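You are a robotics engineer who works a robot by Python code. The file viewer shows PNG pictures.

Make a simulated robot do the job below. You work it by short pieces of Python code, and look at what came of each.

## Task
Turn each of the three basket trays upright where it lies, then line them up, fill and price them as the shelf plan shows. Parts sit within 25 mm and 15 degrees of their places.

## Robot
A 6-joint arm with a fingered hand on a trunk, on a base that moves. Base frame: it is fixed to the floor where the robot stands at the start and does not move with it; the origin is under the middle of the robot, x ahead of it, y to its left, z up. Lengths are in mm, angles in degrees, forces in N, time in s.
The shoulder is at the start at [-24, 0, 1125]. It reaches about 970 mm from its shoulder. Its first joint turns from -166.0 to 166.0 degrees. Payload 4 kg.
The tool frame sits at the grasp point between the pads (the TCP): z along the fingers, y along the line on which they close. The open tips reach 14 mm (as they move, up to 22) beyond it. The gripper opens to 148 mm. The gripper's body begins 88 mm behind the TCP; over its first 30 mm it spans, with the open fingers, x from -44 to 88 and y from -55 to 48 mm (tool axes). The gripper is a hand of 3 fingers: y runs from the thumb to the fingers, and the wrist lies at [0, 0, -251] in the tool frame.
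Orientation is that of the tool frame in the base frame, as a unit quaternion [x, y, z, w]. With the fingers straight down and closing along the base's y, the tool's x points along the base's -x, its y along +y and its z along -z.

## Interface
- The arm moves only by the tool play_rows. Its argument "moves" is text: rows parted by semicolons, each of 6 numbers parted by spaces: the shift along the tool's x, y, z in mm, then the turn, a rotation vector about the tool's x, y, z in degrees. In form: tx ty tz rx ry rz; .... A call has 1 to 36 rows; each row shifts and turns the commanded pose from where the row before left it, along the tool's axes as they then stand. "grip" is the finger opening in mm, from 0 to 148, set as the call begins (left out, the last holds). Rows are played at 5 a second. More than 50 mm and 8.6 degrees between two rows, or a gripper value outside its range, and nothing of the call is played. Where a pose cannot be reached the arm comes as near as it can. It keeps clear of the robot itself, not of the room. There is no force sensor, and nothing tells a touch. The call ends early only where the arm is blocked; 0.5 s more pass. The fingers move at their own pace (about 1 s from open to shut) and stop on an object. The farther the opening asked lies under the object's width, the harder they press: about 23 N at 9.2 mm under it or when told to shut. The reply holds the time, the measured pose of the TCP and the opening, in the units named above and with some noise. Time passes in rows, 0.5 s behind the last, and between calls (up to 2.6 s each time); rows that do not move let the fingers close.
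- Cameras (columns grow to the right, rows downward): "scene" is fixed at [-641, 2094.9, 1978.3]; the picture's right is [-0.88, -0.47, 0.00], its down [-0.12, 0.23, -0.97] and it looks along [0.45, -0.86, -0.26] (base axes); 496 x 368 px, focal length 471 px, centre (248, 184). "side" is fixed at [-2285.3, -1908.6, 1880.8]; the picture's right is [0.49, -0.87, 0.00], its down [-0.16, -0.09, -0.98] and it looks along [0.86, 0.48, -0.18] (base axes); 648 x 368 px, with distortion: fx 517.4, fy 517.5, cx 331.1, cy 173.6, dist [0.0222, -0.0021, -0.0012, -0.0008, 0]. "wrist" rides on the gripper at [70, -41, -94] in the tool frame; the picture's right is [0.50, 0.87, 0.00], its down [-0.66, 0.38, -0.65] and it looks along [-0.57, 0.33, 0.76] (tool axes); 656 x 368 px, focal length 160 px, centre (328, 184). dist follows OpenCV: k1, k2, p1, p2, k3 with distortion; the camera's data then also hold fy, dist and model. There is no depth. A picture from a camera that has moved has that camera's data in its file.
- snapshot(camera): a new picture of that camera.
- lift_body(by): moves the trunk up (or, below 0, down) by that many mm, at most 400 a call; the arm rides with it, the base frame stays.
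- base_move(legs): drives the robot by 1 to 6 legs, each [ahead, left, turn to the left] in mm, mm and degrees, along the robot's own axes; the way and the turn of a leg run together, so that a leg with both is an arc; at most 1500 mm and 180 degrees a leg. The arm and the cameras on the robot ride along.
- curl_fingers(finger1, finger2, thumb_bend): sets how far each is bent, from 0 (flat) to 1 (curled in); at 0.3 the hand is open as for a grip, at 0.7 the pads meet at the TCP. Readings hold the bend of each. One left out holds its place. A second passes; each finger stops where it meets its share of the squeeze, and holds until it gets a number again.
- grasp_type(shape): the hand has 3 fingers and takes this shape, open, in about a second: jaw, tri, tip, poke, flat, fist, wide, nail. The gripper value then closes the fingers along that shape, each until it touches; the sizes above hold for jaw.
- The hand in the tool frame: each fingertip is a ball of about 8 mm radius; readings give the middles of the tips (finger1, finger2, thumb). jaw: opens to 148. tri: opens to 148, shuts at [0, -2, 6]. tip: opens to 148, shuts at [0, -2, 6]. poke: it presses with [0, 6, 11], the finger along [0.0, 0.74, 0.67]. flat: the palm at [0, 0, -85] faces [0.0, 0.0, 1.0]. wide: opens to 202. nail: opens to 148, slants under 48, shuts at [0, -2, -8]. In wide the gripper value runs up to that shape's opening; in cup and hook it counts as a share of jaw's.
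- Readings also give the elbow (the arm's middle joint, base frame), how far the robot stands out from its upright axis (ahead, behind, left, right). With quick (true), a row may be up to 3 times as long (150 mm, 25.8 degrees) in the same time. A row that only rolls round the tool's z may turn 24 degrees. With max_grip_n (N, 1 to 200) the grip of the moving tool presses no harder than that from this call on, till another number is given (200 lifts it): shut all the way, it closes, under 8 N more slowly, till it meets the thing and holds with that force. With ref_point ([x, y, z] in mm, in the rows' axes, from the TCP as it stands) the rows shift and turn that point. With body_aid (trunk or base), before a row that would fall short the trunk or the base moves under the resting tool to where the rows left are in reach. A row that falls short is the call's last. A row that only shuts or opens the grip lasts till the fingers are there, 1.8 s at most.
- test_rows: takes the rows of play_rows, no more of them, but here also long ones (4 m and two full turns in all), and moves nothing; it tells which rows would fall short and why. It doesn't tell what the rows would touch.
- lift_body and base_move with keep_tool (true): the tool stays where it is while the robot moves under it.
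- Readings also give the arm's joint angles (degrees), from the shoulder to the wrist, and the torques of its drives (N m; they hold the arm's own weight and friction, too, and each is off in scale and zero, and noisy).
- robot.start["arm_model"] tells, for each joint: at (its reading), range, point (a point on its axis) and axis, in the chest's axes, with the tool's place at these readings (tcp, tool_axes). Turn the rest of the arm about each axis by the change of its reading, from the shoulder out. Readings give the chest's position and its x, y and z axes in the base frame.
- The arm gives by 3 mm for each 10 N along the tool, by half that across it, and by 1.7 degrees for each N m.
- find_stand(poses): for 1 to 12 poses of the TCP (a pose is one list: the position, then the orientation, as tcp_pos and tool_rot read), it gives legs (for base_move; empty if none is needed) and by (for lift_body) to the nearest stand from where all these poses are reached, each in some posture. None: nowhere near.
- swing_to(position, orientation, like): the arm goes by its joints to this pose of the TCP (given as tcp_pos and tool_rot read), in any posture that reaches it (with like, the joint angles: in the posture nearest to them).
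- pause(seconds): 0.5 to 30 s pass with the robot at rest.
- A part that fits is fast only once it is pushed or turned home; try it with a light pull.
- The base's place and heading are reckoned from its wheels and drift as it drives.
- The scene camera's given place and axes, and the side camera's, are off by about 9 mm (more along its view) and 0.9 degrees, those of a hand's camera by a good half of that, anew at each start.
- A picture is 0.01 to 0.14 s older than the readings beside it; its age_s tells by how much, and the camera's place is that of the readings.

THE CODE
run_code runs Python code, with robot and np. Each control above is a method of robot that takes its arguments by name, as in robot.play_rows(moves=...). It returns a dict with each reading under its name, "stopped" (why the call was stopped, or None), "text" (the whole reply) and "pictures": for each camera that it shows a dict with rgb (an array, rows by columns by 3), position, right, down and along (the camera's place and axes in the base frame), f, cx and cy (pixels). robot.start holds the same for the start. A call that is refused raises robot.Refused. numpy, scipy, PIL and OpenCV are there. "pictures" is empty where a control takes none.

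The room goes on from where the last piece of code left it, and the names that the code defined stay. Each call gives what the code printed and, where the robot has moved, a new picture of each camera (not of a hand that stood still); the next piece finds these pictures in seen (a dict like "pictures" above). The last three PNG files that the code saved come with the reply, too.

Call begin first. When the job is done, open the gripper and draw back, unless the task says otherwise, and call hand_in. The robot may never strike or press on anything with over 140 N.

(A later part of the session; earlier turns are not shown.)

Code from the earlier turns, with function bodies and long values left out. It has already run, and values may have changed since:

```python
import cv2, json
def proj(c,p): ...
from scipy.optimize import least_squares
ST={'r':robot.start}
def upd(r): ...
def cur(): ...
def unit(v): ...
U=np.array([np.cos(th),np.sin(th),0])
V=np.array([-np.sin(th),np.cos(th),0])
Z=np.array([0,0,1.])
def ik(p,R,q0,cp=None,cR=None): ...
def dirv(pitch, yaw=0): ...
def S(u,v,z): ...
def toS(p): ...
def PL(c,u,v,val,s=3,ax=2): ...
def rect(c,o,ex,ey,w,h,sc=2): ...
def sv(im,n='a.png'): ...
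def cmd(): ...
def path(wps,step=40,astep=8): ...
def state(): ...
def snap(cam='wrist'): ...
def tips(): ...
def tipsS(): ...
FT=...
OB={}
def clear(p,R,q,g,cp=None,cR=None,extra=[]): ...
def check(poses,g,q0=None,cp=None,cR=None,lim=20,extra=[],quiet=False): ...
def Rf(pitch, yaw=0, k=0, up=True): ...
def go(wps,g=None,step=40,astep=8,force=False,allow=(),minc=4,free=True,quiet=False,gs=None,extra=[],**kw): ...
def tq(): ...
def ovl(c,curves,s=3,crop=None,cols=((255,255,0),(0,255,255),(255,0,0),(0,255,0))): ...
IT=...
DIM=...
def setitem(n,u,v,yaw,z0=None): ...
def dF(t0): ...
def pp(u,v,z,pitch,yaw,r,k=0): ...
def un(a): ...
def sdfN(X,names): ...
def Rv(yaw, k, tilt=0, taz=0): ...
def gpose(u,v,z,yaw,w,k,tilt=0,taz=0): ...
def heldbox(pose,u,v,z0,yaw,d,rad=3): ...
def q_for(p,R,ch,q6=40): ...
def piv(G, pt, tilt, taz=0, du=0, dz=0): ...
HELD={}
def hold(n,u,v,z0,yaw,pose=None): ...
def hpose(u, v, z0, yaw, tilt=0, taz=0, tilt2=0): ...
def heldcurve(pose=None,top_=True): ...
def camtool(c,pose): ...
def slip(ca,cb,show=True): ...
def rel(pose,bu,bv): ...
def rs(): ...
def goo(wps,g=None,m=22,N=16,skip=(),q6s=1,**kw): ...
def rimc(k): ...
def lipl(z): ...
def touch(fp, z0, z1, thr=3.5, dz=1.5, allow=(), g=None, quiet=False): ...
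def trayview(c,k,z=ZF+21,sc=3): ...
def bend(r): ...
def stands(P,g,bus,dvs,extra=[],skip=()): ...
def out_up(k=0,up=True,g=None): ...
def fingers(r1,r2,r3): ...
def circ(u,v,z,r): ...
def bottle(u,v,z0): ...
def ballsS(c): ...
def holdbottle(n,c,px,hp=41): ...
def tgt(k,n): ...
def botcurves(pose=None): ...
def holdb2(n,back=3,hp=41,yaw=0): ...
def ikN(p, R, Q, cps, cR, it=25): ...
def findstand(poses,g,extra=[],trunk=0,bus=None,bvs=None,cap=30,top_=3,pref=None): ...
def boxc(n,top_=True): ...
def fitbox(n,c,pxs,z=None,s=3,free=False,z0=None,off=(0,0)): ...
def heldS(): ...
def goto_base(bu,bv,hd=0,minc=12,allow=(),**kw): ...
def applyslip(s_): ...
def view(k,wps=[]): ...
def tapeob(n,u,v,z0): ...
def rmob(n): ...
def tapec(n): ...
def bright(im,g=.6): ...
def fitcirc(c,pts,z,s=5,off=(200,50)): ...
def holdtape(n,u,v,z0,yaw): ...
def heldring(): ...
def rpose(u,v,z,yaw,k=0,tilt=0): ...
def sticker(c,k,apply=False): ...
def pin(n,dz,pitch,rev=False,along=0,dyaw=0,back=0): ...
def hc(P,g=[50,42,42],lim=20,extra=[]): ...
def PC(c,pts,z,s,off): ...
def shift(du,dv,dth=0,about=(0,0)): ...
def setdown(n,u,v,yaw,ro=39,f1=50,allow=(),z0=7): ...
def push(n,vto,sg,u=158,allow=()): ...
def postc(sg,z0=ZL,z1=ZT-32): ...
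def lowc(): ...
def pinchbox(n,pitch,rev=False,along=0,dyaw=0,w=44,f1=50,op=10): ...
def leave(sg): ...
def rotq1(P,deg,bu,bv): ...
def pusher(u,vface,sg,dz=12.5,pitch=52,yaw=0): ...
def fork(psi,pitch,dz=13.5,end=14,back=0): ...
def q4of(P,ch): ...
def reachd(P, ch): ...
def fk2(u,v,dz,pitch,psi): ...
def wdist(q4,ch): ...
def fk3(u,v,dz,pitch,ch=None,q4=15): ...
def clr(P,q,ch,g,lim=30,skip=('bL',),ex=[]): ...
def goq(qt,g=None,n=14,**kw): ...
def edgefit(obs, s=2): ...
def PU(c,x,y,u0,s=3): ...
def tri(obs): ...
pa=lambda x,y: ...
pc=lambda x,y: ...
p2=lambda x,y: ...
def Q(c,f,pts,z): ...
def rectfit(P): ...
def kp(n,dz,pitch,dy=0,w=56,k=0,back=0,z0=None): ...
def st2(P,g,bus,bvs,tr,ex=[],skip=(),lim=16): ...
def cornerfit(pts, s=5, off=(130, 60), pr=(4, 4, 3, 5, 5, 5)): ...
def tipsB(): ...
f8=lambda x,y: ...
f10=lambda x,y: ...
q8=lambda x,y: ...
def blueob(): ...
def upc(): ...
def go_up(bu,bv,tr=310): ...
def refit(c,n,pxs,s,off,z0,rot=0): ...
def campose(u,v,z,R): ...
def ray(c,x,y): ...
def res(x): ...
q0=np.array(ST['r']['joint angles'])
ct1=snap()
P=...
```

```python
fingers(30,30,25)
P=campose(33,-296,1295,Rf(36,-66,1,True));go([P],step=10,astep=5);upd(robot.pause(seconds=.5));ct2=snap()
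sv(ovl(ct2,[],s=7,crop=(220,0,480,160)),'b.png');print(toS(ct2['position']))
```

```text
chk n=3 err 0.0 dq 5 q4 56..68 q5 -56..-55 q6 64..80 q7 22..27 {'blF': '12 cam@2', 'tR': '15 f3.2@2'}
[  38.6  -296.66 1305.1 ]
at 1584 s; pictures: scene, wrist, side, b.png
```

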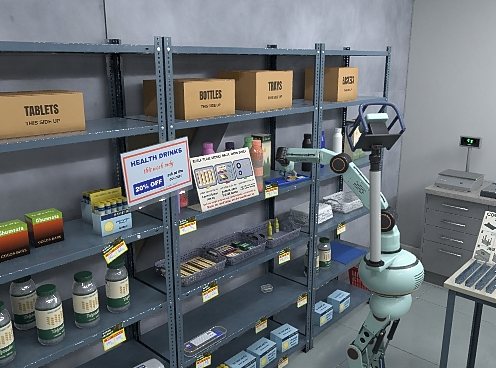

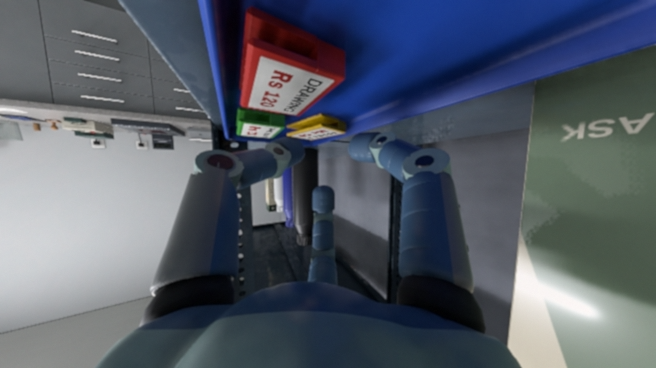

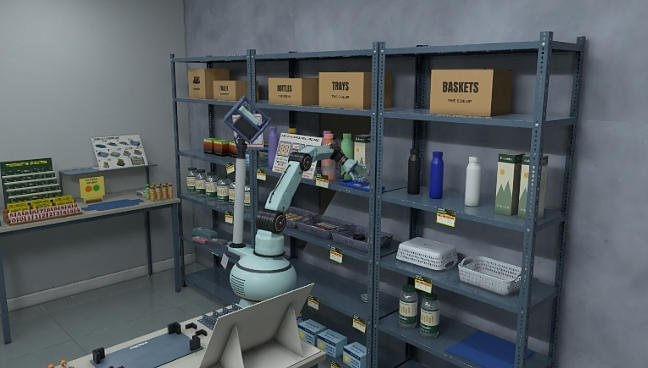

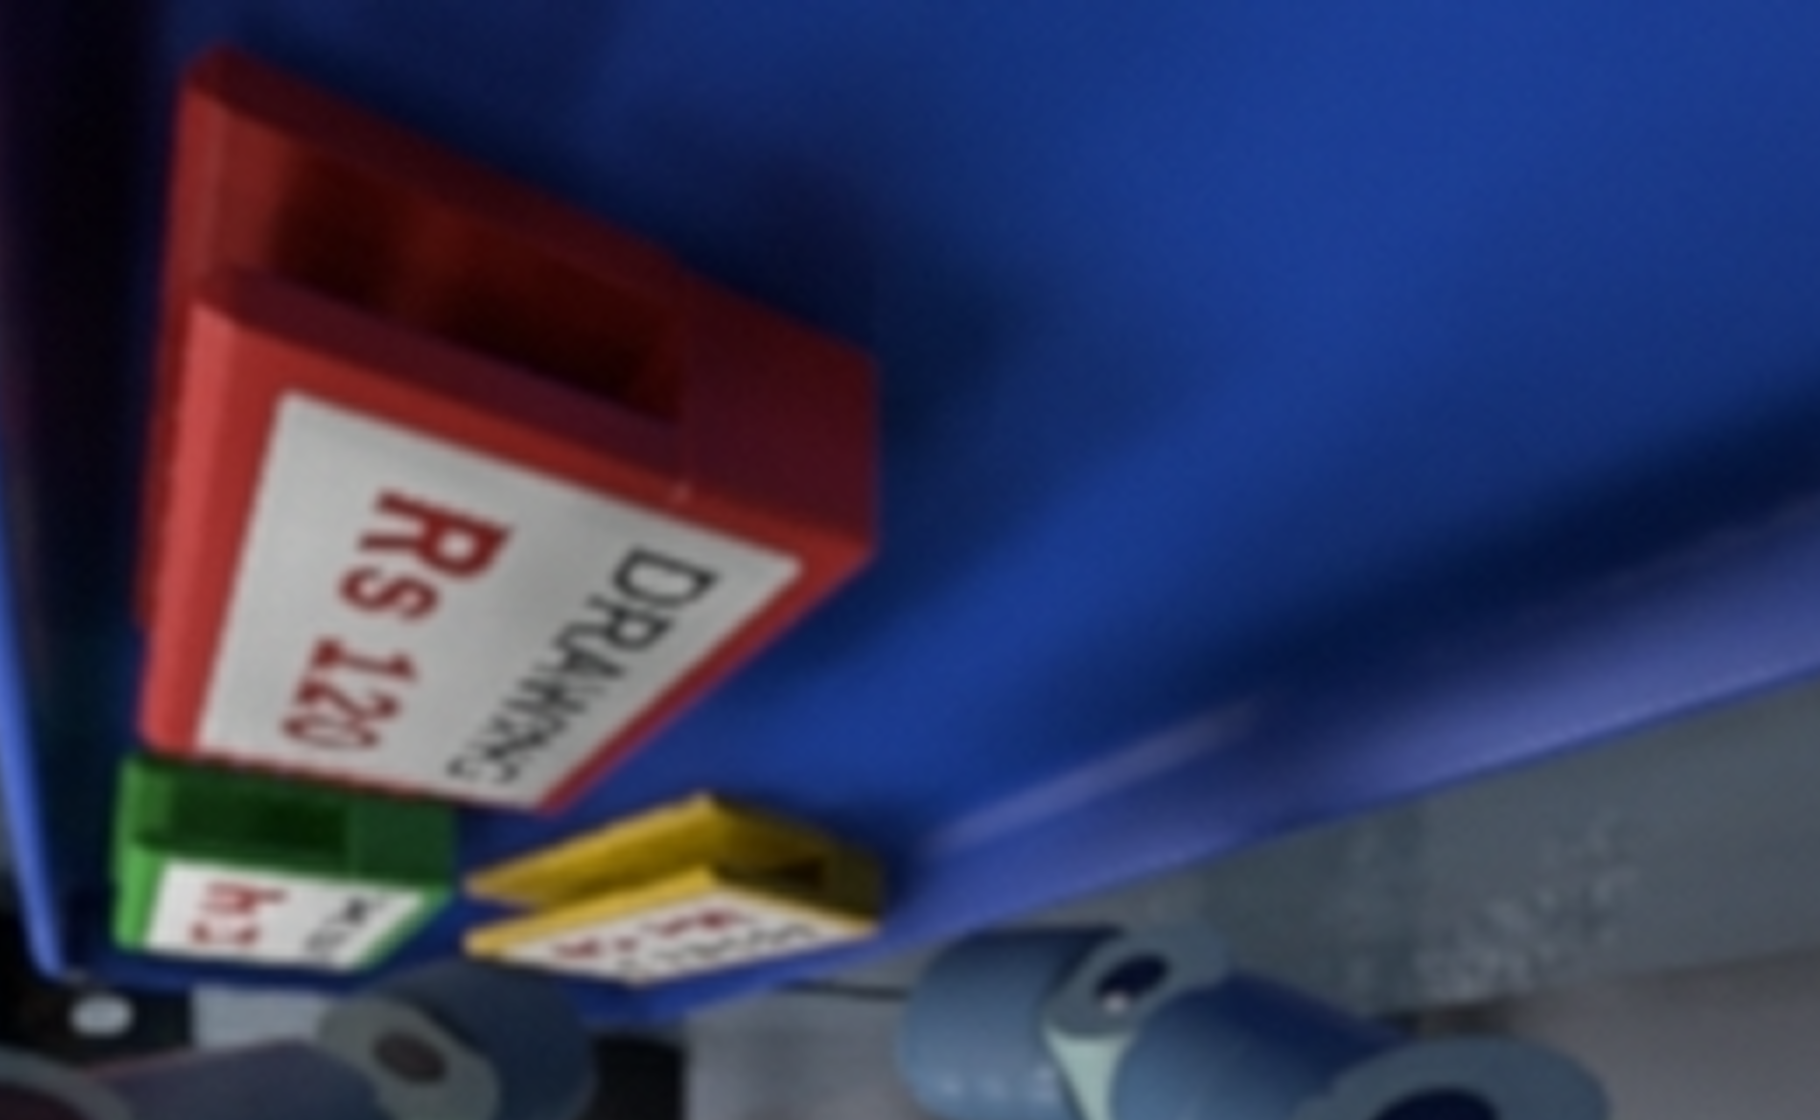

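```python
A1=lambda x,y:(200+x/7,y/7);A2=lambda x,y:(220+x/7,y/7)
pts={}
for n,a,b in(('TL',(1050,344),(802,566)),('TR',(578,667),(535,806)),('BR',(140,516),(198,747)),('hT',(1135,335),(876,545)),('hB',(1138,100),(876,352))):
    o=tri([(ct1,A1(*a)),(ct2,A2(*b))]);print(n,o if not isinstance(o,tuple) else (toS(o[0]),o[1]))
```

```text
TL (array([-276.58, -250.39, 1266.2 ]), [0.5, 0.4])
TR (array([-262.19, -302.38, 1265.1 ]), [0.2, 0.1])
BR (array([-291.93, -313.36, 1263.5 ]), [1.0, 0.7])
hT (array([-273.72, -246.81, 1265.3 ]), [0.3, 0.2])
hB (array([-273.72, -246.81, 1254.1 ]), [0.5, 0.4])
at 1584 s; pictures: none, as the robot has not moved
```

```python
for n,a,b in(('TL',(1050,344),(802,566)),('TR',(578,667),(535,806)),('BR',(140,516),(198,747)),('hT',(1135,335),(876,545)),('hB',(1138,100),(876,352))):
    pts[n]=tri([(ct1,A1(*a)),(ct2,A2(*b))])[0];print(n,pts[n])
zt=1265.3
LB=[PL(ct2,220*7+x,y,zt,s=7) for x,y in((802,566),(535,806),(198,747),(285,392),(876,545),(548,815),(240,335),(165,745),(683,492))]
for p in LB: print(p.round(1))
e1=unit(LB[0]-LB[3]);print('yaw',np.degrees(np.arctan2(e1[1],e1[0])),np.degrees(np.arctan2(*(LB[0]-LB[1])[[1,0]]))-90)
o=LB[4]-e1*48+np.array([0,0,6]);ex=e1[0]*U+e1[1]*V
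im=rect(ct2,S(*o),ex,-Z,56,24,28).copy();im=np.clip(im.astype(float)*1.8,0,255).astype(np.uint8)
for x in range(0,56,2): cv2.line(im,(x*28,0),(x*28,14 if x%10!=8 else 40),(255,255,255),1)
for y in range(0,24,1): cv2.line(im,(0,y*28),(14 if y%5!=1 else 40,y*28),(255,255,255),1)
sv(im)
```

```text
TL [  71.8 -362.4 1266.2]
TR [  67.8 -416.2 1265.1]
BR [  36.1 -416.5 1263.5]
hT [  75.7 -360.  1265.3]
hB [  75.7 -360.  1254.1]
[  72.7 -364.1 1265.3]
[  67.6 -415.3 1265.3]
[  36.4 -411.9 1265.3]
[  42.1 -360.5 1265.3]
[  75.9 -360.2 1265.3]
[  69.5 -417.6 1265.3]
[  40.  -357.3 1265.3]
[  33.7 -412.6 1265.3]
[  63.  -360.  1265.3]
yaw -6.733465541971399 -5.74008694045871
at 1584 s; pictures: a.png
```

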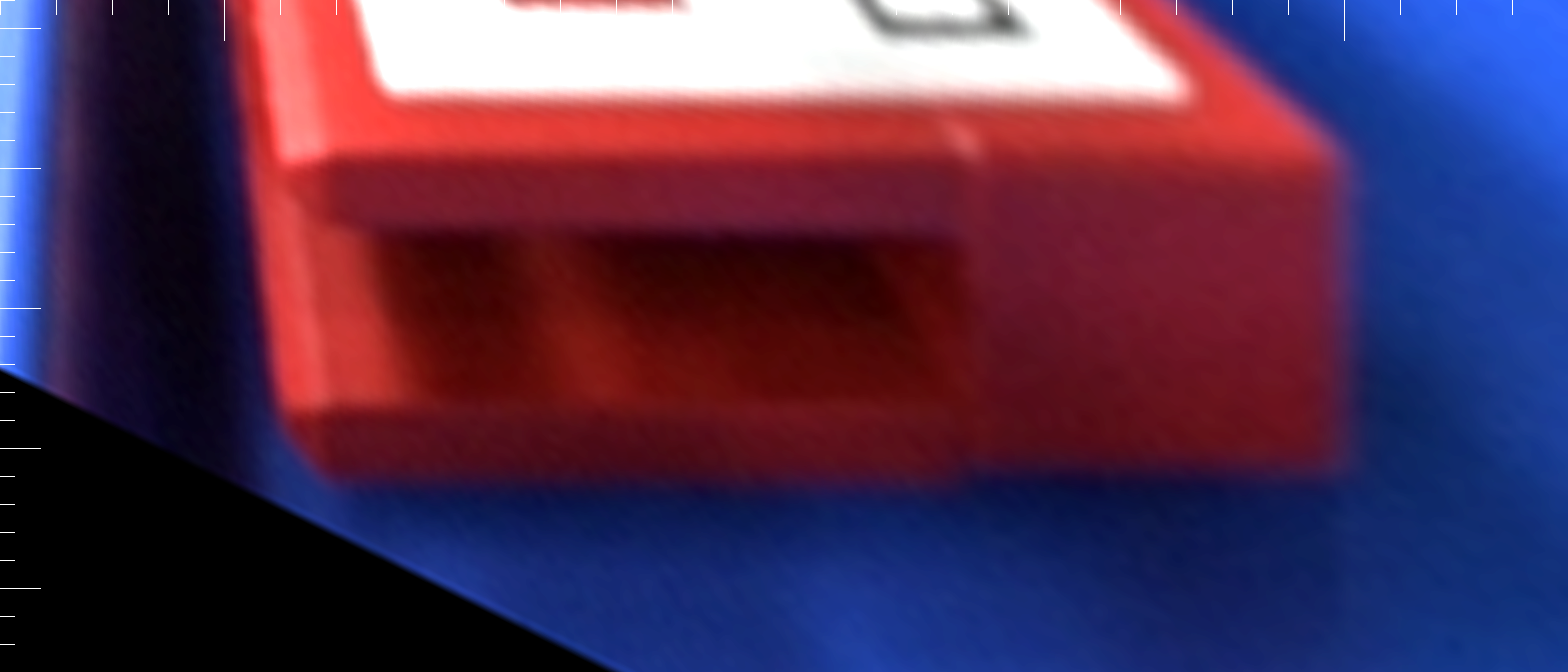

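```python
print(FT)
DIM['t']=(38,56,11)
a_=np.radians(-6.2);hTL=np.array([75.8,-360.1]);cen=hTL-19*np.array([np.cos(a_),np.sin(a_)])-28*np.array([-np.sin(a_),np.cos(a_)]);print(cen)
setitem('tR',cen[0],cen[1],-6.2,1254.3)
for pitch in (80,85,90,95):
    P=kp('tR',9,pitch,0,56,0,back=-11,z0=1254.3);print('pitch',pitch)
    for tr in (310,400): st2(P,[18,43,43],(-560,-500,-450),(-340,),tr,skip=('bU','bl0','tR'),lim=25)
print(ST['r']['trunk travel left (down, up)'])
```

```text
[[  8  40 -33  25  -1   6]
 [ 28  55 -36  43  -4   6]
 [ 48  65 -40  61  -6   6]
 [ 68  68 -43  72  -9   6]
 [ 82  67 -42  79 -10   6]
 [102  77 -48  93 -20  -8]
 [112  82 -55 103 -27 -12]]
[  53.89 -385.88]
pitch 80
-560 -340 e0 [ 4. 43. 21.  0. 99. 62.] {'blF': (21, 'f2.2'), 'blB': (14, 'f1.2'), 'tY': (22, 'tip2'), 'tG': (7, 'f2.2')}
-500 -340 e0 [ 5. 24. 56.  0. 83. 61.] {'blF': (21, 'f2.2'), 'blB': (14, 'f1.2'), 'tY': (22, 'tip2'), 'tG': (7, 'f2.2')}
-450 -340 e0 [ 5. 14. 72.  0. 77. 61.] {'blF': (21, 'f2.2'), 'blB': (14, 'f1.2'), 'tY': (22, 'tip2'), 'tG': (7, 'f2.2')}
-560 -340 e0 [ 4. 38. 50. -0. 77. 62.] {'blF': (21, 'f2.2'), 'blB': (14, 'f1.2'), 'tY': (22, 'tip2'), 'tG': (7, 'f2.2')}
-500 -340 e0 [ 5. 26. 71.  0. 68. 62.] {'b4': (22, 'fore'), 'blF': (21, 'f2.2'), 'blB': (14, 'f1.2'), 'tY': (22, 'tip2'), 'tG': (7, 'f2.2')}
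-450 -340 e0 [ 5. 18. 84.  0. 63. 61.] {'b4': (17, 'fore'), 'blF': (21, 'f2.2'), 'blB': (14, 'f1.2'), 'tY': (22, 'tip2'), 'tG': (7, 'f2.2')}
pitch 85
-560 -340 e11 [  4.  48.  12.   0. 106.  62.] {'blF': (22, 'f2.2'), 'blB': (11, 'f1.2'), 'tY': (22, 'tip2'), 'tG': (7, 'f2.2')}
-500 -340 e0 [ 5. 29. 47.  0. 92. 61.] {'blF': (22, 'f2.2'), 'blB': (11, 'f1.2'), 'tY': (22, 'tip2'), 'tG': (7, 'f2.2')}
-450 -340 e0 [ 5. 18. 65.  1. 85. 61.] {'blF': (22, 'f2.2'), 'blB': (11, 'f1.2'), 'tY': (22, 'tip2'), 'tG': (7, 'f2.2')}
-560 -340 e0 [ 4. 45. 38.  0. 88. 62.] {'blF': (22, 'f2.2'), 'blB': (11, 'f1.2'), 'tY': (22, 'tip2'), 'tG': (7, 'f2.2')}
-500 -340 e0 [ 5. 30. 64.  0. 76. 61.] {'b4': (19, 'fore'), 'blF': (22, 'f2.2'), 'blB': (11, 'f1.2'), 'tY': (22, 'tip2'), 'tG': (7, 'f2.2')}
-450 -340 e0 [ 5. 21. 78.  0. 70. 61.] {'b4': (12, 'fore'), 'blF': (22, 'f2.2'), 'blB': (11, 'f1.2'), 'tY': (22, 'tip2'), 'tG': (7, 'f2.2')}
pitch 90
-560 -340 e24 [  5.  49.  12.   1. 109.  62.] {'flask': (20, 'cam'), 'blF': (23, 'f2.2'), 'blB': (8, 'f1.2'), 'tY': (22, 'tip2'), 'tG': (7, 'f2.2')}
-500 -340 e0 [  5.  36.  35.   1. 102.  61.] {'flask': (20, 'cam'), 'blF': (23, 'f2.2'), 'blB': (8, 'f1.2'), 'tY': (22, 'tip2'), 'tG': (7, 'f2.2')}
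-450 -340 e0 [ 5. 23. 58.  1. 92. 61.] {'flask': (20, 'cam'), 'blF': (23, 'f2.2'), 'blB': (8, 'f1.2'), 'tY': (22, 'tip2'), 'tG': (7, 'f2.2')}
-560 -340 e2 [  4.  58.  12.   0. 105.  62.] {'flask': (20, 'cam'), 'blF': (23, 'f2.2'), 'blB': (8, 'f1.2'), 'tY': (22, 'tip2'), 'tG': (7, 'f2.2')}
-500 -340 e0 [ 5. 35. 56.  0. 84. 61.] {'b4': (22, 'fore'), 'flask': (20, 'cam'), 'blF': (23, 'f2.2'), 'blB': (8, 'f1.2'), 'tY': (22, 'tip2'), 'tG': (7, 'f2.2')}
-450 -340 e0 [ 5. 25. 72.  0. 78. 61.] {'b4': (10, 'fore'), 'flask': (20, 'cam'), 'blF': (23, 'f2.2'), 'blB': (8, 'f1.2'), 'tY': (22, 'tip2'), 'tG': (7, 'f2.2')}
pitch 95
-560 -340 e36 [  5.  49.  12.   1. 112.  62.] {'flask': (11, 'cam'), 'blF': (24, 'f2.2'), 'blB': (5, 'f1.1'), 'tY': (22, 'tip2'), 'tG': (8, 'f2.2')}
-500 -340 e3 [  5.  46.  17.   1. 115.  61.] {'flask': (11, 'cam'), 'blF': (24, 'f2.2'), 'blB': (5, 'f1.1'), 'tY': (22, 'tip2'), 'tG': (8, 'f2.2')}
-450 -340 e0 [  6.  28.  50.   1. 100.  61.] {'flask': (11, 'cam'), 'blF': (24, 'f2.2'), 'blB': (5, 'f1.1'), 'tY': (22, 'tip2'), 'tG': (8, 'f2.2')}
-560 -340 e14 [  4.  58.  12.   1. 108.  62.] {'flask': (11, 'cam'), 'blF': (24, 'f2.2'), 'blB': (5, 'f1.1'), 'tY': (22, 'tip2'), 'tG': (8, 'f2.2')}
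-500 -340 e0 [ 5. 40. 47.  1. 93. 61.] {'flask': (11, 'cam'), 'blF': (24, 'f2.2'), 'blB': (5, 'f1.1'), 'tY': (22, 'tip2'), 'tG': (8, 'f2.2')}
-450 -340 e0 [ 5. 29. 66.  1. 85. 61.] {'b4': (14, 'fore'), 'flask': (11, 'cam'), 'blF': (24, 'f2.2'), 'blB': (5, 'f1.1'), 'tY': (22, 'tip2'), 'tG': (8, 'f2.2')}
[-311.0, 6.0]
at 1584 s; pictures: none, as the robot has not moved
```

```python
for pitch in (0,-12):
    P=pp(36,0,945,pitch,0,39);print('pitch',pitch)
    st2(P,[18,39,39],(-600,-680,-760),(0,-150,150,-250),0,skip=('t2F2','t2F1'),lim=30)
```

```text
pitch 0
-600 0 e0 [  0.   1. 124.   0. -49.  60.] {}
-600 -150 e0 [ -23.    6.  118. -152.   53. -144.] {}
-600 150 e0 [ 23.   6. 118. 152.  53. -96.] {}
-600 -250 e0 [ -35.   13.  109. -138.   57. -156.] {}
-680 0 e0 [  0.  11. 108.   0. -43.  60.] {}
-680 -150 e0 [ -19.   15.  103. -154.   46. -144.] {}
-680 150 e0 [ 19.  15. 103. 153.  46. -96.] {}
-680 -250 e0 [ -30.   21.   94. -140.   49. -157.] {}
-760 0 e0 [  0.  21.  90.   0. -35.  60.] {}
-760 -150 e0 [ -16.   25.   85. -153.   37. -146.] {}
-760 150 e0 [ 16.  25.  85. 153.  37. -94.] {}
-760 -250 e0 [ -26.   31.   75. -138.   40. -162.] {}
pitch -12
-600 0 e0 [  0.   8. 126.   0. -70.  60.] {}
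-600 -150 e0 [ -22.   12.  120. -159.   71. -137.] {}
-600 150 e0 [  22.   12.  120.  159.   71. -103.] {}
-600 -250 e0 [ -34.   18.  111. -148.   73. -147.] {}
-680 0 e0 [  0.  17. 110.   0. -62.  60.] {}
-680 -150 e0 [ -19.   20.  105. -161.   63. -137.] {}
-680 150 e0 [  19.   20.  105.  161.   63. -103.] {}
-680 -250 e0 [ -29.   25.   96. -151.   64. -148.] {}
-760 0 e0 [  0.  26.  92.   0. -54.  60.] {}
-760 -150 e0 [ -16.   29.   87. -162.   54. -138.] {}
-760 150 e0 [  16.   29.   87.  162.   54. -102.] {}
-760 -250 e0 [ -26.   35.   77. -151.   54. -150.] {}
at 1584 s; pictures: none, as the robot has not moved
```

```python
p,R=cmd();go([(p+30*Z,R)],step=15)
goo([(S(30,-390,1345),Rf(50,-20,1,True)),pp(10,-386,1320,62,-6,39)],m=18,quiet=False)
fingers(18,47,47)
goto_base(-520,-345);state()
```

```text
chk n=2 err 0.0 dq 3 q4 51..57 q5 -55..-55 q6 79..83 q7 23..27 {}
opt {} q [-15.  13.  50. -55.  64.  23.] [ 1. 34. 71. -2. 83. 65.]
chk n=15 err 0.0 dq 3 q4 50..71 q5 -54..-2 q6 64..82 q7 22..65 {'blF': '19 f3.2@6'}
Traceback (most recent call last):
  File "code322", line 4, in <module>
    goto_base(-520,-345);state()
    ~~~~~~~~~^^^^^^^^^^^
  File "code138", line 8, in goto_base
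    if best: raise RuntimeError('base sweep %s'%best)
             ^^^^^^^^^^^^^^^^^^^^^^^^^^^^^^^^^^^^^^^^
RuntimeError: base sweep {'b4': (np.float64(8.7), 'j6', np.float64(1.0))}
at 1589 s; pictures: scene, wrist, side
```

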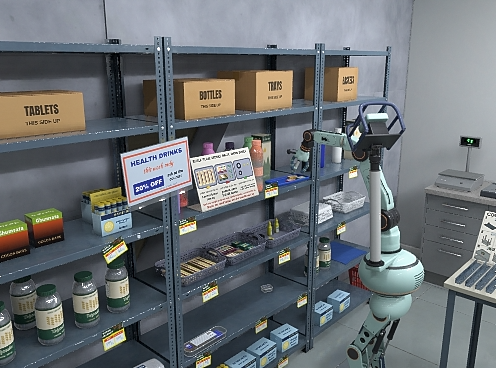

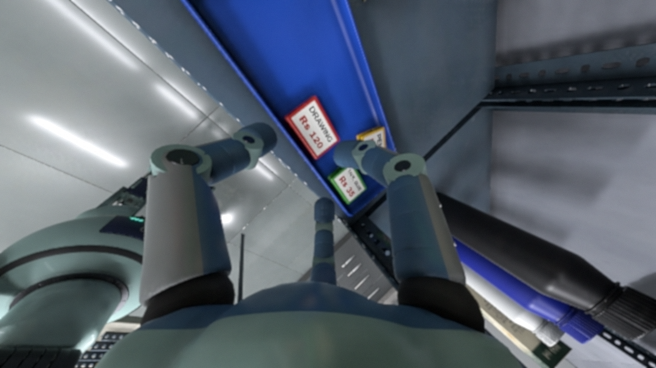

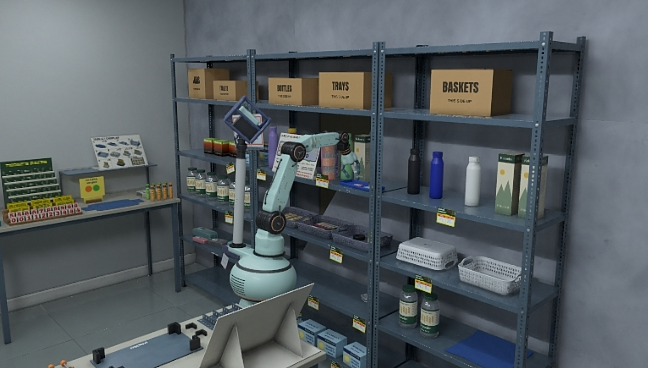

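```python
go([pp(15,-386,1298,62,-6,39)],step=15)
goto_base(-495,-345,keep_tool=True);state()
P=kp('tR',9,85,0,56,0,back=-10.5,z0=1254.3)
check(path([(P[0]+22*Z-12*U,Rf(78,-6,0,True)),(P[0]+15*Z,P[1]),P],10,4),[18,47,47])
upd(robot.pause(seconds=.5));c=snap();sv(ovl(c,upc(),s=5,crop=(200,0,500,260)))
```

```text
chk n=2 err 0.0 dq 2 q4 70..74 q5 -2..-2 q6 60..64 q7 65..65 {}
base [-492.29 -341.22   -0.48]
t 1593.6 tcpS [  31.49 -386.08 1310.3 ] z [0.46, -0.05, -0.88] y [0.35, -0.91, 0.24] gap 41.9 q [ 3.5  0.1 91.9 -0.8 55.7 61.8] trunk -311.0
chk n=9 err 0.0 dq 7 q4 55..92 q5 -1..0 q6 56..90 q7 62..62 {'bU': '3 tip3@8', 'b4': '14 fore@5', 'blF': '13 tip3@2', 'blB': '11 f1.2@8', 'bl0': '-1 tip3@8', 'tR': '5 tip2@8', 'tG': '4 f2.2@8'}
at 1594 s; pictures: scene, wrist, side, a.png
```

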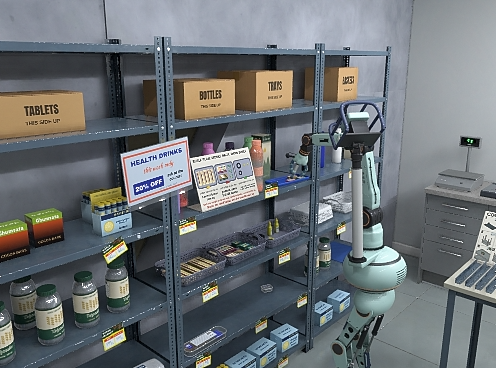

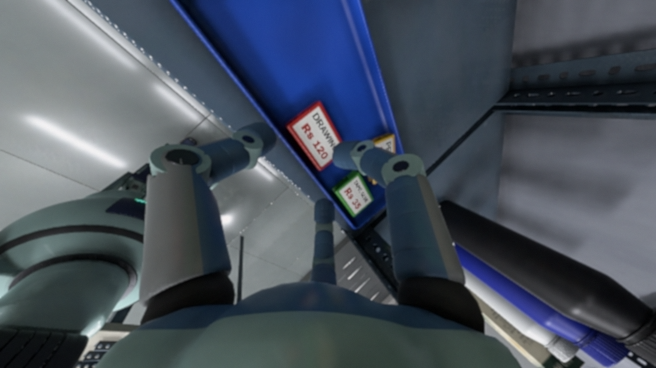

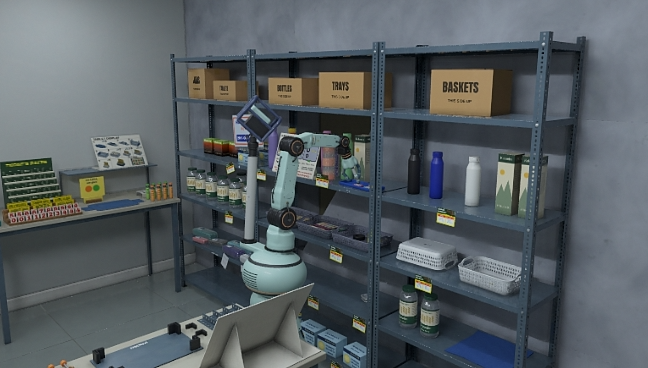

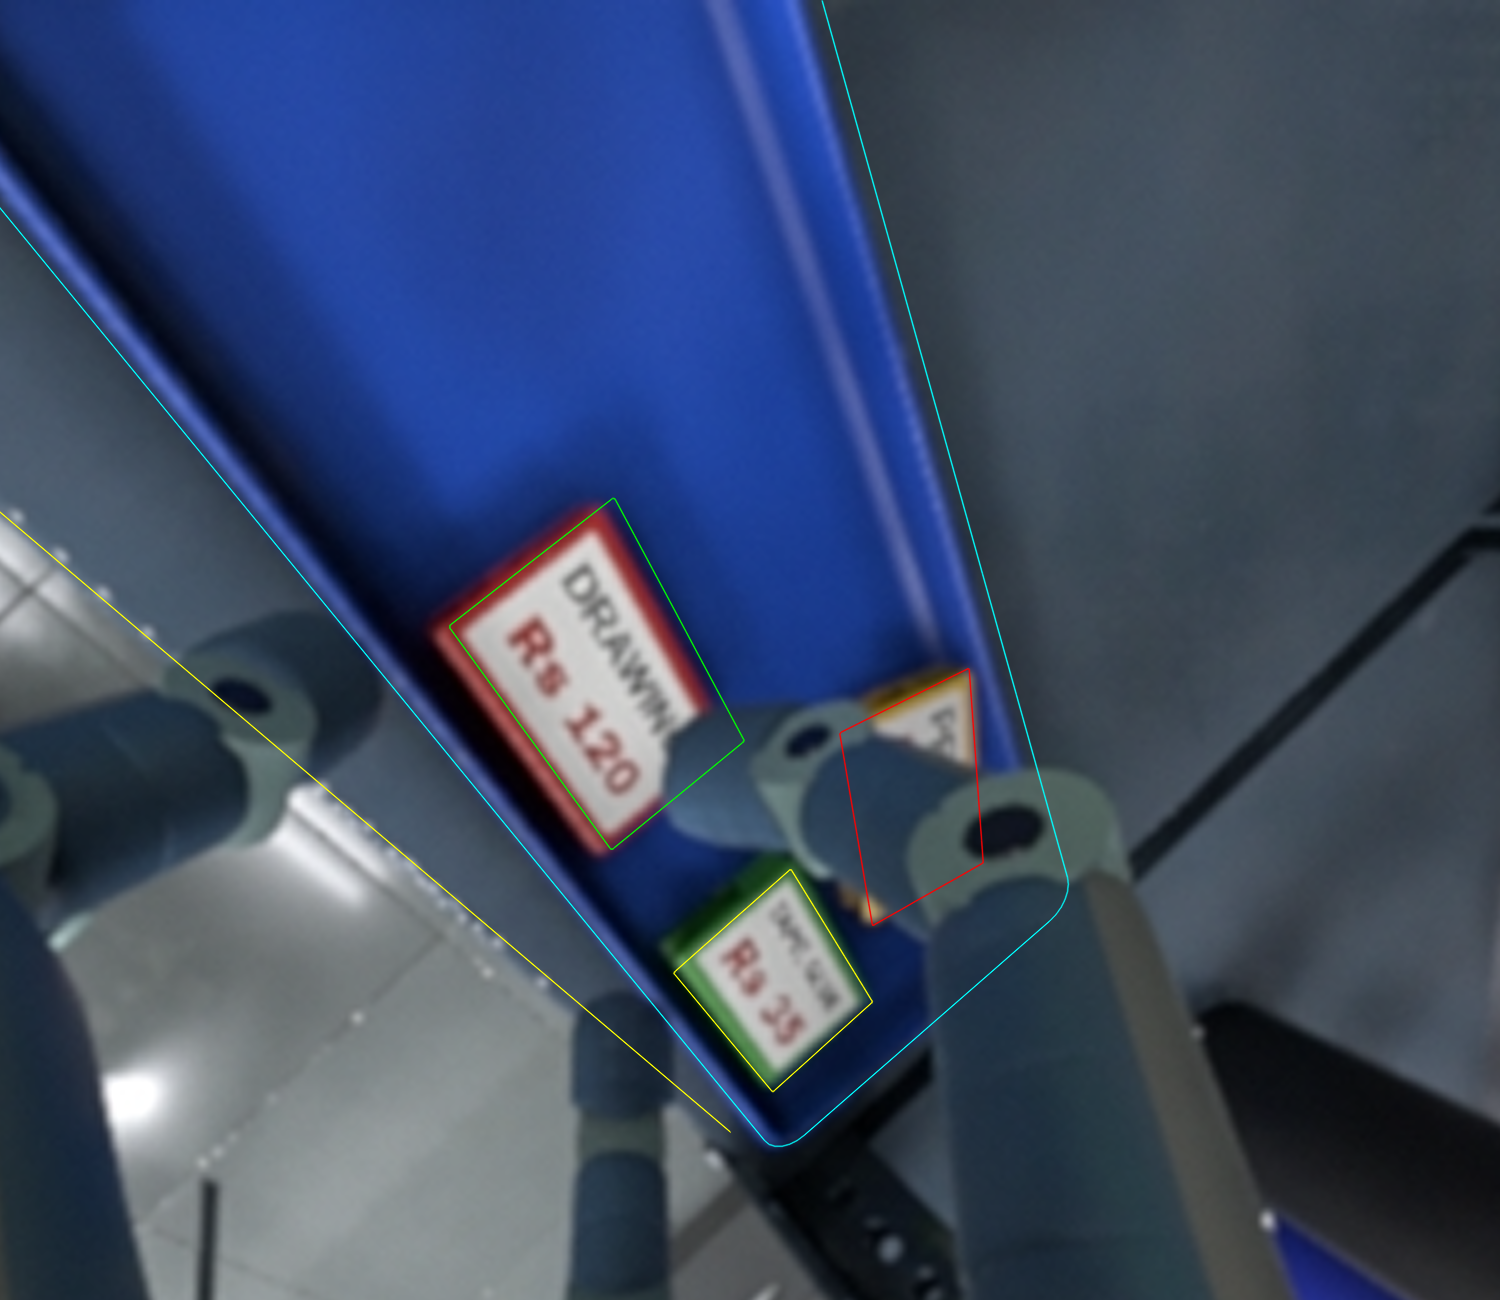

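```python
fitbox('tR',c,[(602,510),(603,857),(435,632)],s=5,off=(200,0),z0=1255)
P=kp('tR',9,85,0,56,0,back=-10.5,z0=1255)
go([(P[0]+24*Z-14*U,Rf(76,-6,0,True)),(P[0]+13*Z,P[1])],step=10,astep=4,allow=('tR',))
upd(robot.pause(seconds=.5));c=snap();state();print(tipsS())
sv(ovl(c,upc()+[tipsB()[i] for i in range(3)],s=7,crop=(220,80,420,240)))
```

```text
tR [  51.1 -385.4   -6.2   38.    56. ] res 0.6
chk n=7 err 0.0 dq 6 q4 56..92 q5 -1..0 q6 56..89 q7 62..62 {'bU': '17 tip2@6', 'b4': '15 fore@4', 'blF': '13 tip2@1', 'bl0': '13 tip2@6', 'tR': '8 tip3@6', 'tG': '14 f2.2@6'}
t 1596.5 tcpS [  80.08 -389.48 1285.6 ] z [0.09, -0.01, -1.0] y [0.4, -0.91, 0.04] gap 41.9 q [ 3.6 25.3 55.5  0.  89.6 61.8] trunk -311.0
[[  97.71 -391.09 1281.54]
 [  52.9  -428.51 1277.42]
 [  62.42 -347.43 1277.48]]
Traceback (most recent call last):
  File "code324", line 5, in <module>
    sv(ovl(c,upc()+[tipsB()[i] for i in range(3)],s=7,crop=(220,80,420,240)))
                    ~~~~~^^
  File "code266", line 7, in tipsB
    def tipsB(): return ((tips()-HELD['c'])@HELD['M']).round(1)
                                 ~~~~^^^^^
KeyError: 'c'
at 1596 s; pictures: scene, wrist, side
```

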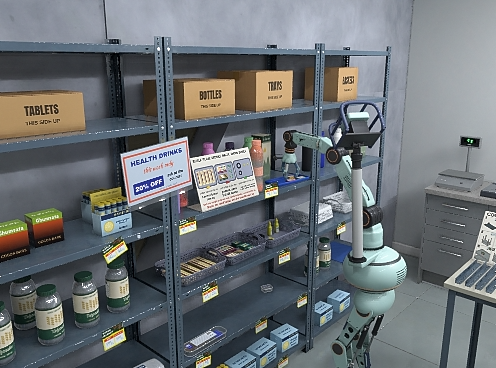

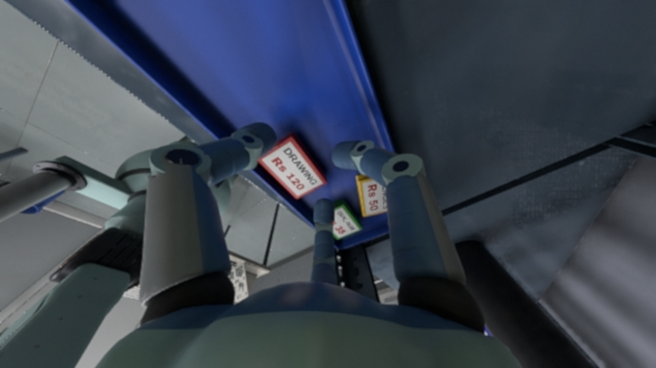

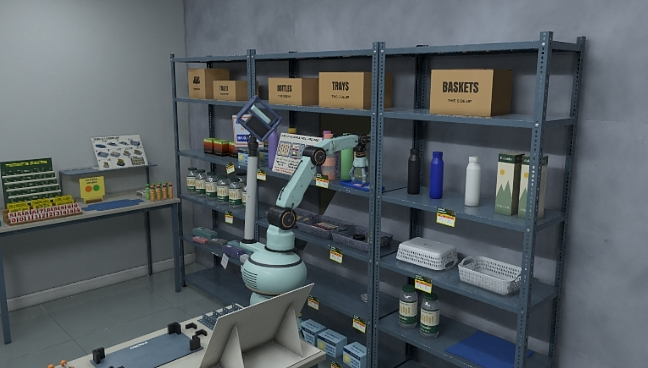

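```python
def tipc(c,pose=None):
    p,R=pose or cur();o=[]
    for t in tips():
        X=p+R@t;d=unit(X-c['position']);a=unit(np.cross(d,Z+.01));b=np.cross(d,a);o.append(np.array([X+8*(a*np.cos(x)+b*np.sin(x)) for x in np.linspace(0,2*np.pi,25)]))
    return o
sv(ovl(c,upc()+tipc(c),s=8,crop=(220,100,420,240)))
```

```text
at 1596 s; pictures: a.png
```

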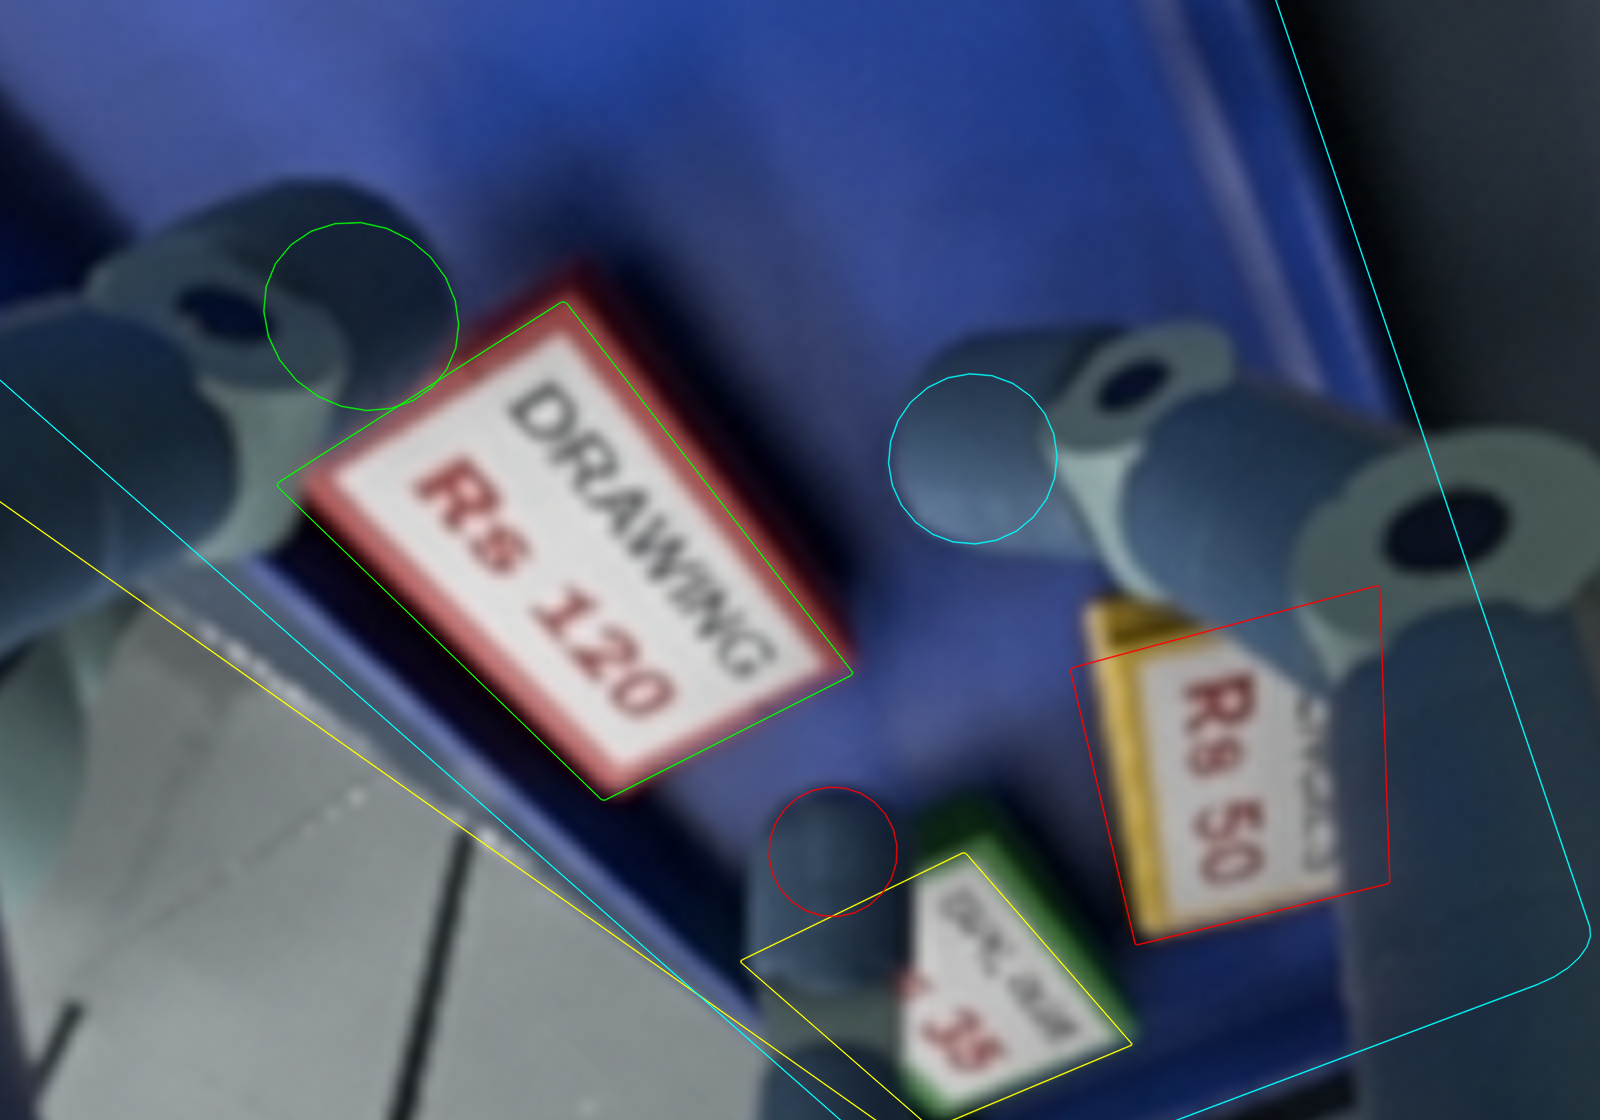

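```python
LAB=np.array([[17,26,11],[17,-26,11],[-15,-26,11],[-15,26,11.]])  # TL,TR,BR,BL in ticket axes
def labfit(n,c,pxs,s,off,z0=None,freez=False):
    px=np.array(pxs,float)/s+off;u,v,y=IT[n];z0=OB[n][0][2]-5.5 if z0 is None else z0
    def f(x):
        a=np.radians(x[2]);B=np.stack([dirv(0,x[2]),dirv(0,x[2]+90),Z],1)
        return np.r_[(proj(c,S(x[0],x[1],x[3])+LAB@B.T)-px).ravel(),(x[3]-z0)*(0.01 if freez else 10)]
    s_=least_squares(f,[u,v,y,z0]);print(n,s_.x.round(1),'res',np.abs(s_.fun[:-1]).max().round(2));return s_.x
px=[(560,335),(828,662),(622,762),(335,478)]
labfit('tR',c,px,8,(220,100),freez=True);x=labfit('tR',c,px,8,(220,100),1255)
setitem('tR',*x[:3],1255)
AL=('tR','bU','bl0','tG')
fp=lambda z:kp('tR',z-1255,85,0,56,0,back=-10.5,z0=1255)
z=touch(fp,1268,1259,thr=2.5,dz=1,allow=AL);print(z,tipsS())
```

```text
tR [  48.6 -387.9   -5.7 1248.6] res 0.42
tR [  51.7 -385.6   -5.9 1255. ] res 1.87
touch [(1267.0, -0.4), (1266.0, -0.6), (1265.0, -0.8), (1264.0, -0.6), (1263.0, 1.5), (1262.0, 4.4)]
1262.0 [[  97.32 -391.34 1266.62]
 [  52.98 -427.85 1262.65]
 [  61.68 -347.99 1262.3 ]]
at 1601 s; pictures: scene, wrist, side
```

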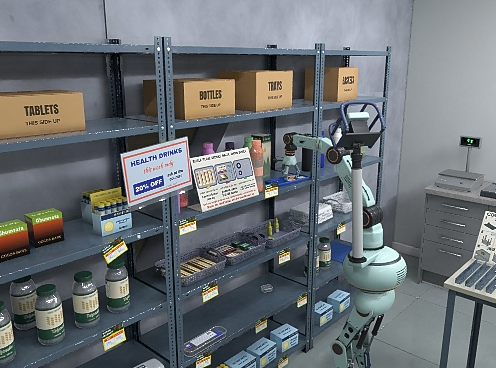

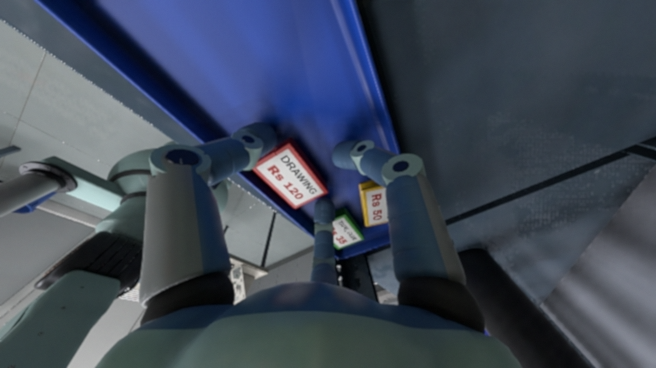

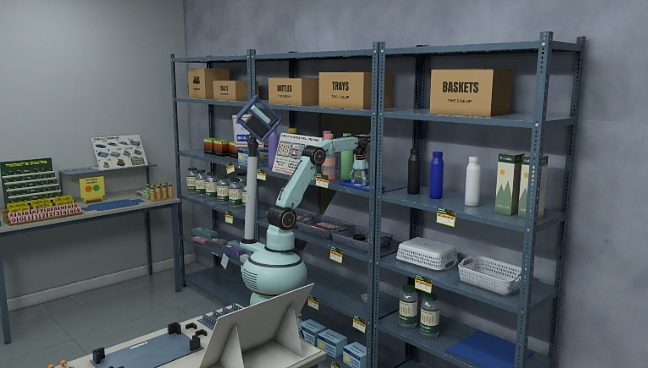

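```python
LAB=np.array([[16,25,11],[16,-25,11],[-14,-25,11],[-14,25,11.]])
x=labfit('tR',c,px,8,(220,100),1255.4,freez=True);x=labfit('tR',c,px,8,(220,100),1255.4);setitem('tR',*x[:3],1255.4)
go([fp(1264)],allow=AL,quiet=True,free=False);t0=tq()
fingers(18,32.5,39);print(rs(),tipsS(),dF(t0).round(1))
c=snap();sv(ovl(c,[boxc('tR')]+tipc(c),s=8,crop=(220,100,420,240)))
```

```text
tR [  51.7 -385.4   -5.8 1254.5] res 0.51
tR [  52.2 -385.    -5.8 1255.4] res 0.61
[np.float64(17.27917822120022), np.float64(38.403775856027494), np.float64(39.40317246111029)] [[  99.46 -389.28 1268.25]
 [  61.13 -419.79 1264.06]
 [  65.72 -352.16 1264.81]] [0.1 0.4 0.9]
at 1603 s; pictures: scene, wrist, side, a.png
```

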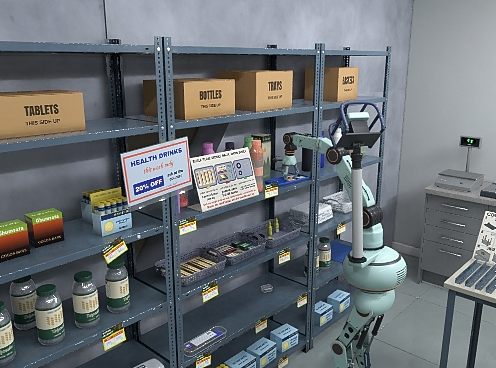

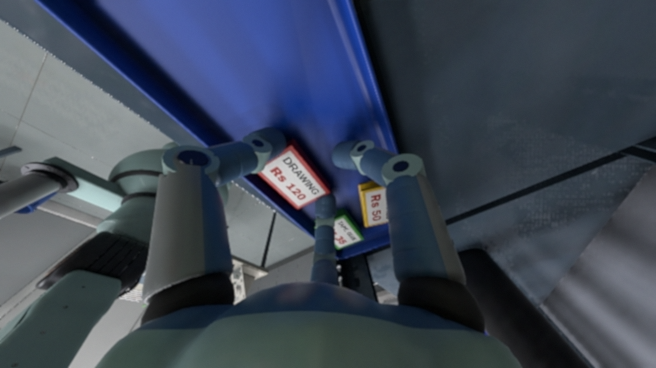

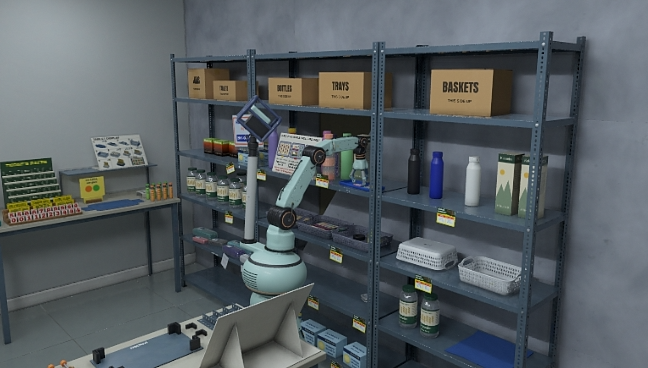

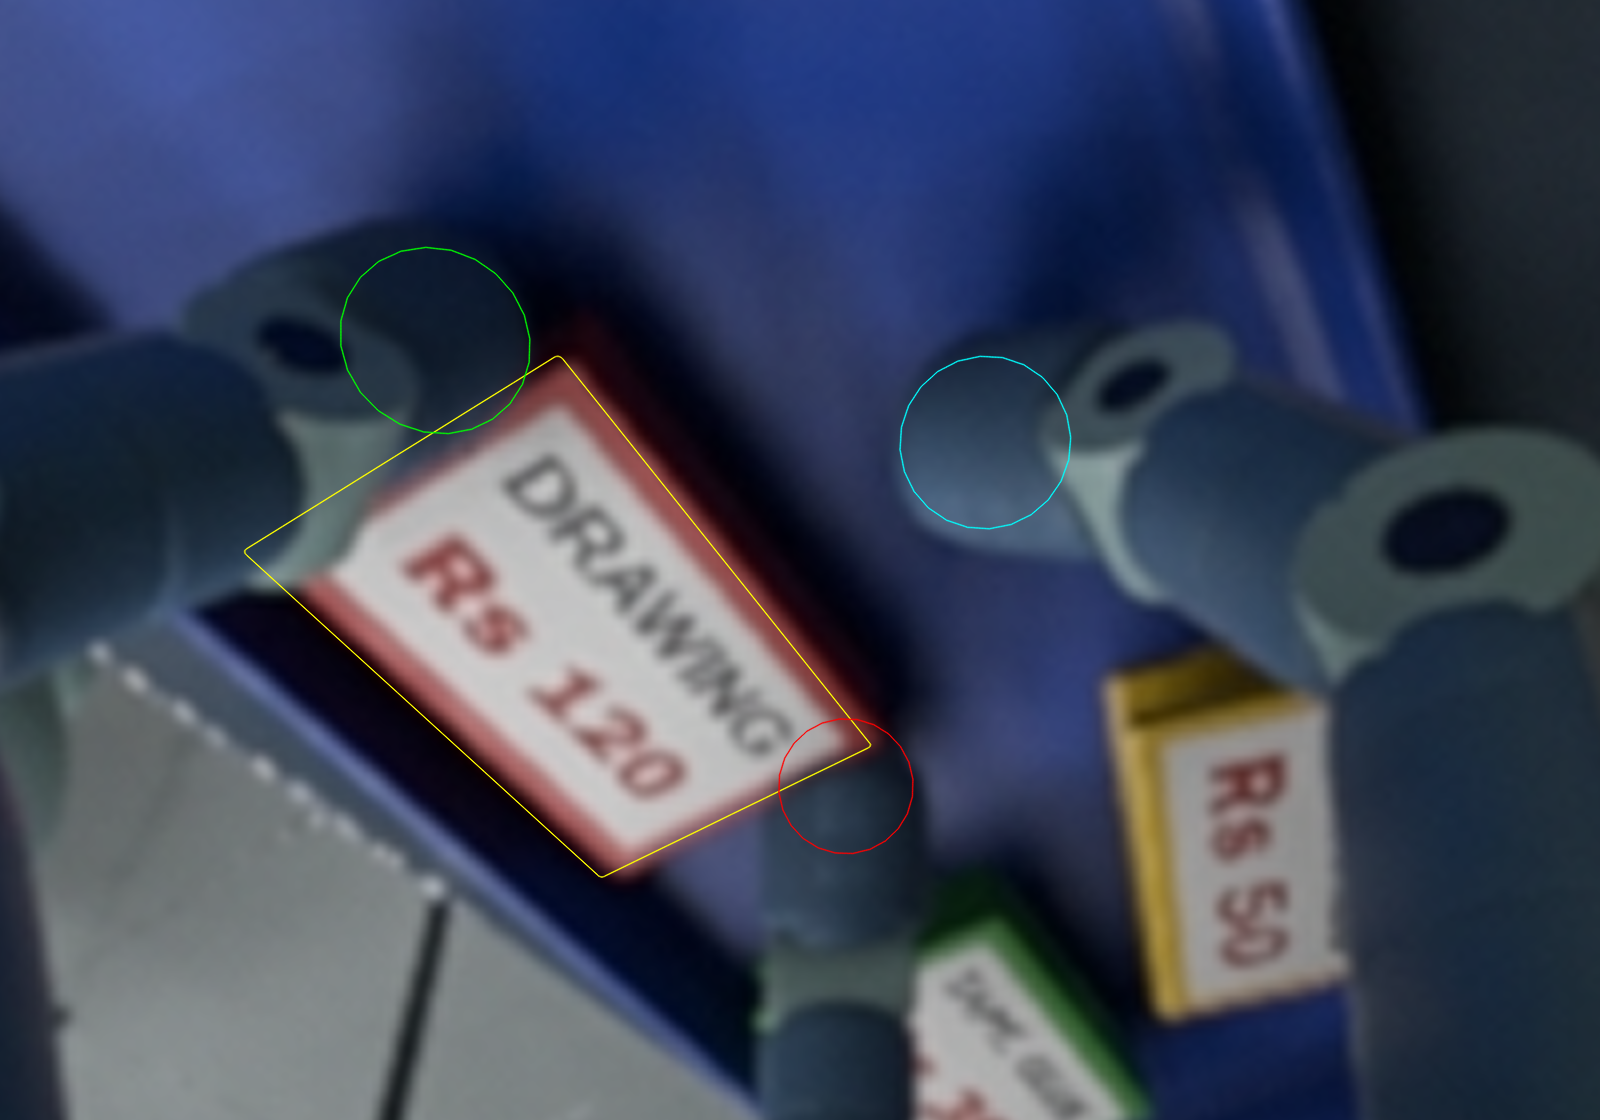

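```python
cg=c
hold('tR',*IT['tR'][:2],1255.4,IT['tR'][2])
p,R=cmd();go([(p+6*Z,R),(p+13*Z,R)],step=6,allow=AL,quiet=True,extra=HELD['ex'])
upd(robot.pause(seconds=.5));c=snap();print(rs());sv(ovl(c,[heldcurve()]+tipc(c),s=8,crop=(220,100,420,240)))
```

```text
[np.float64(17.27917822120022), np.float64(38.403775856027494), np.float64(39.40317246111029)]
at 1604 s; pictures: scene, wrist, side, a.png
```

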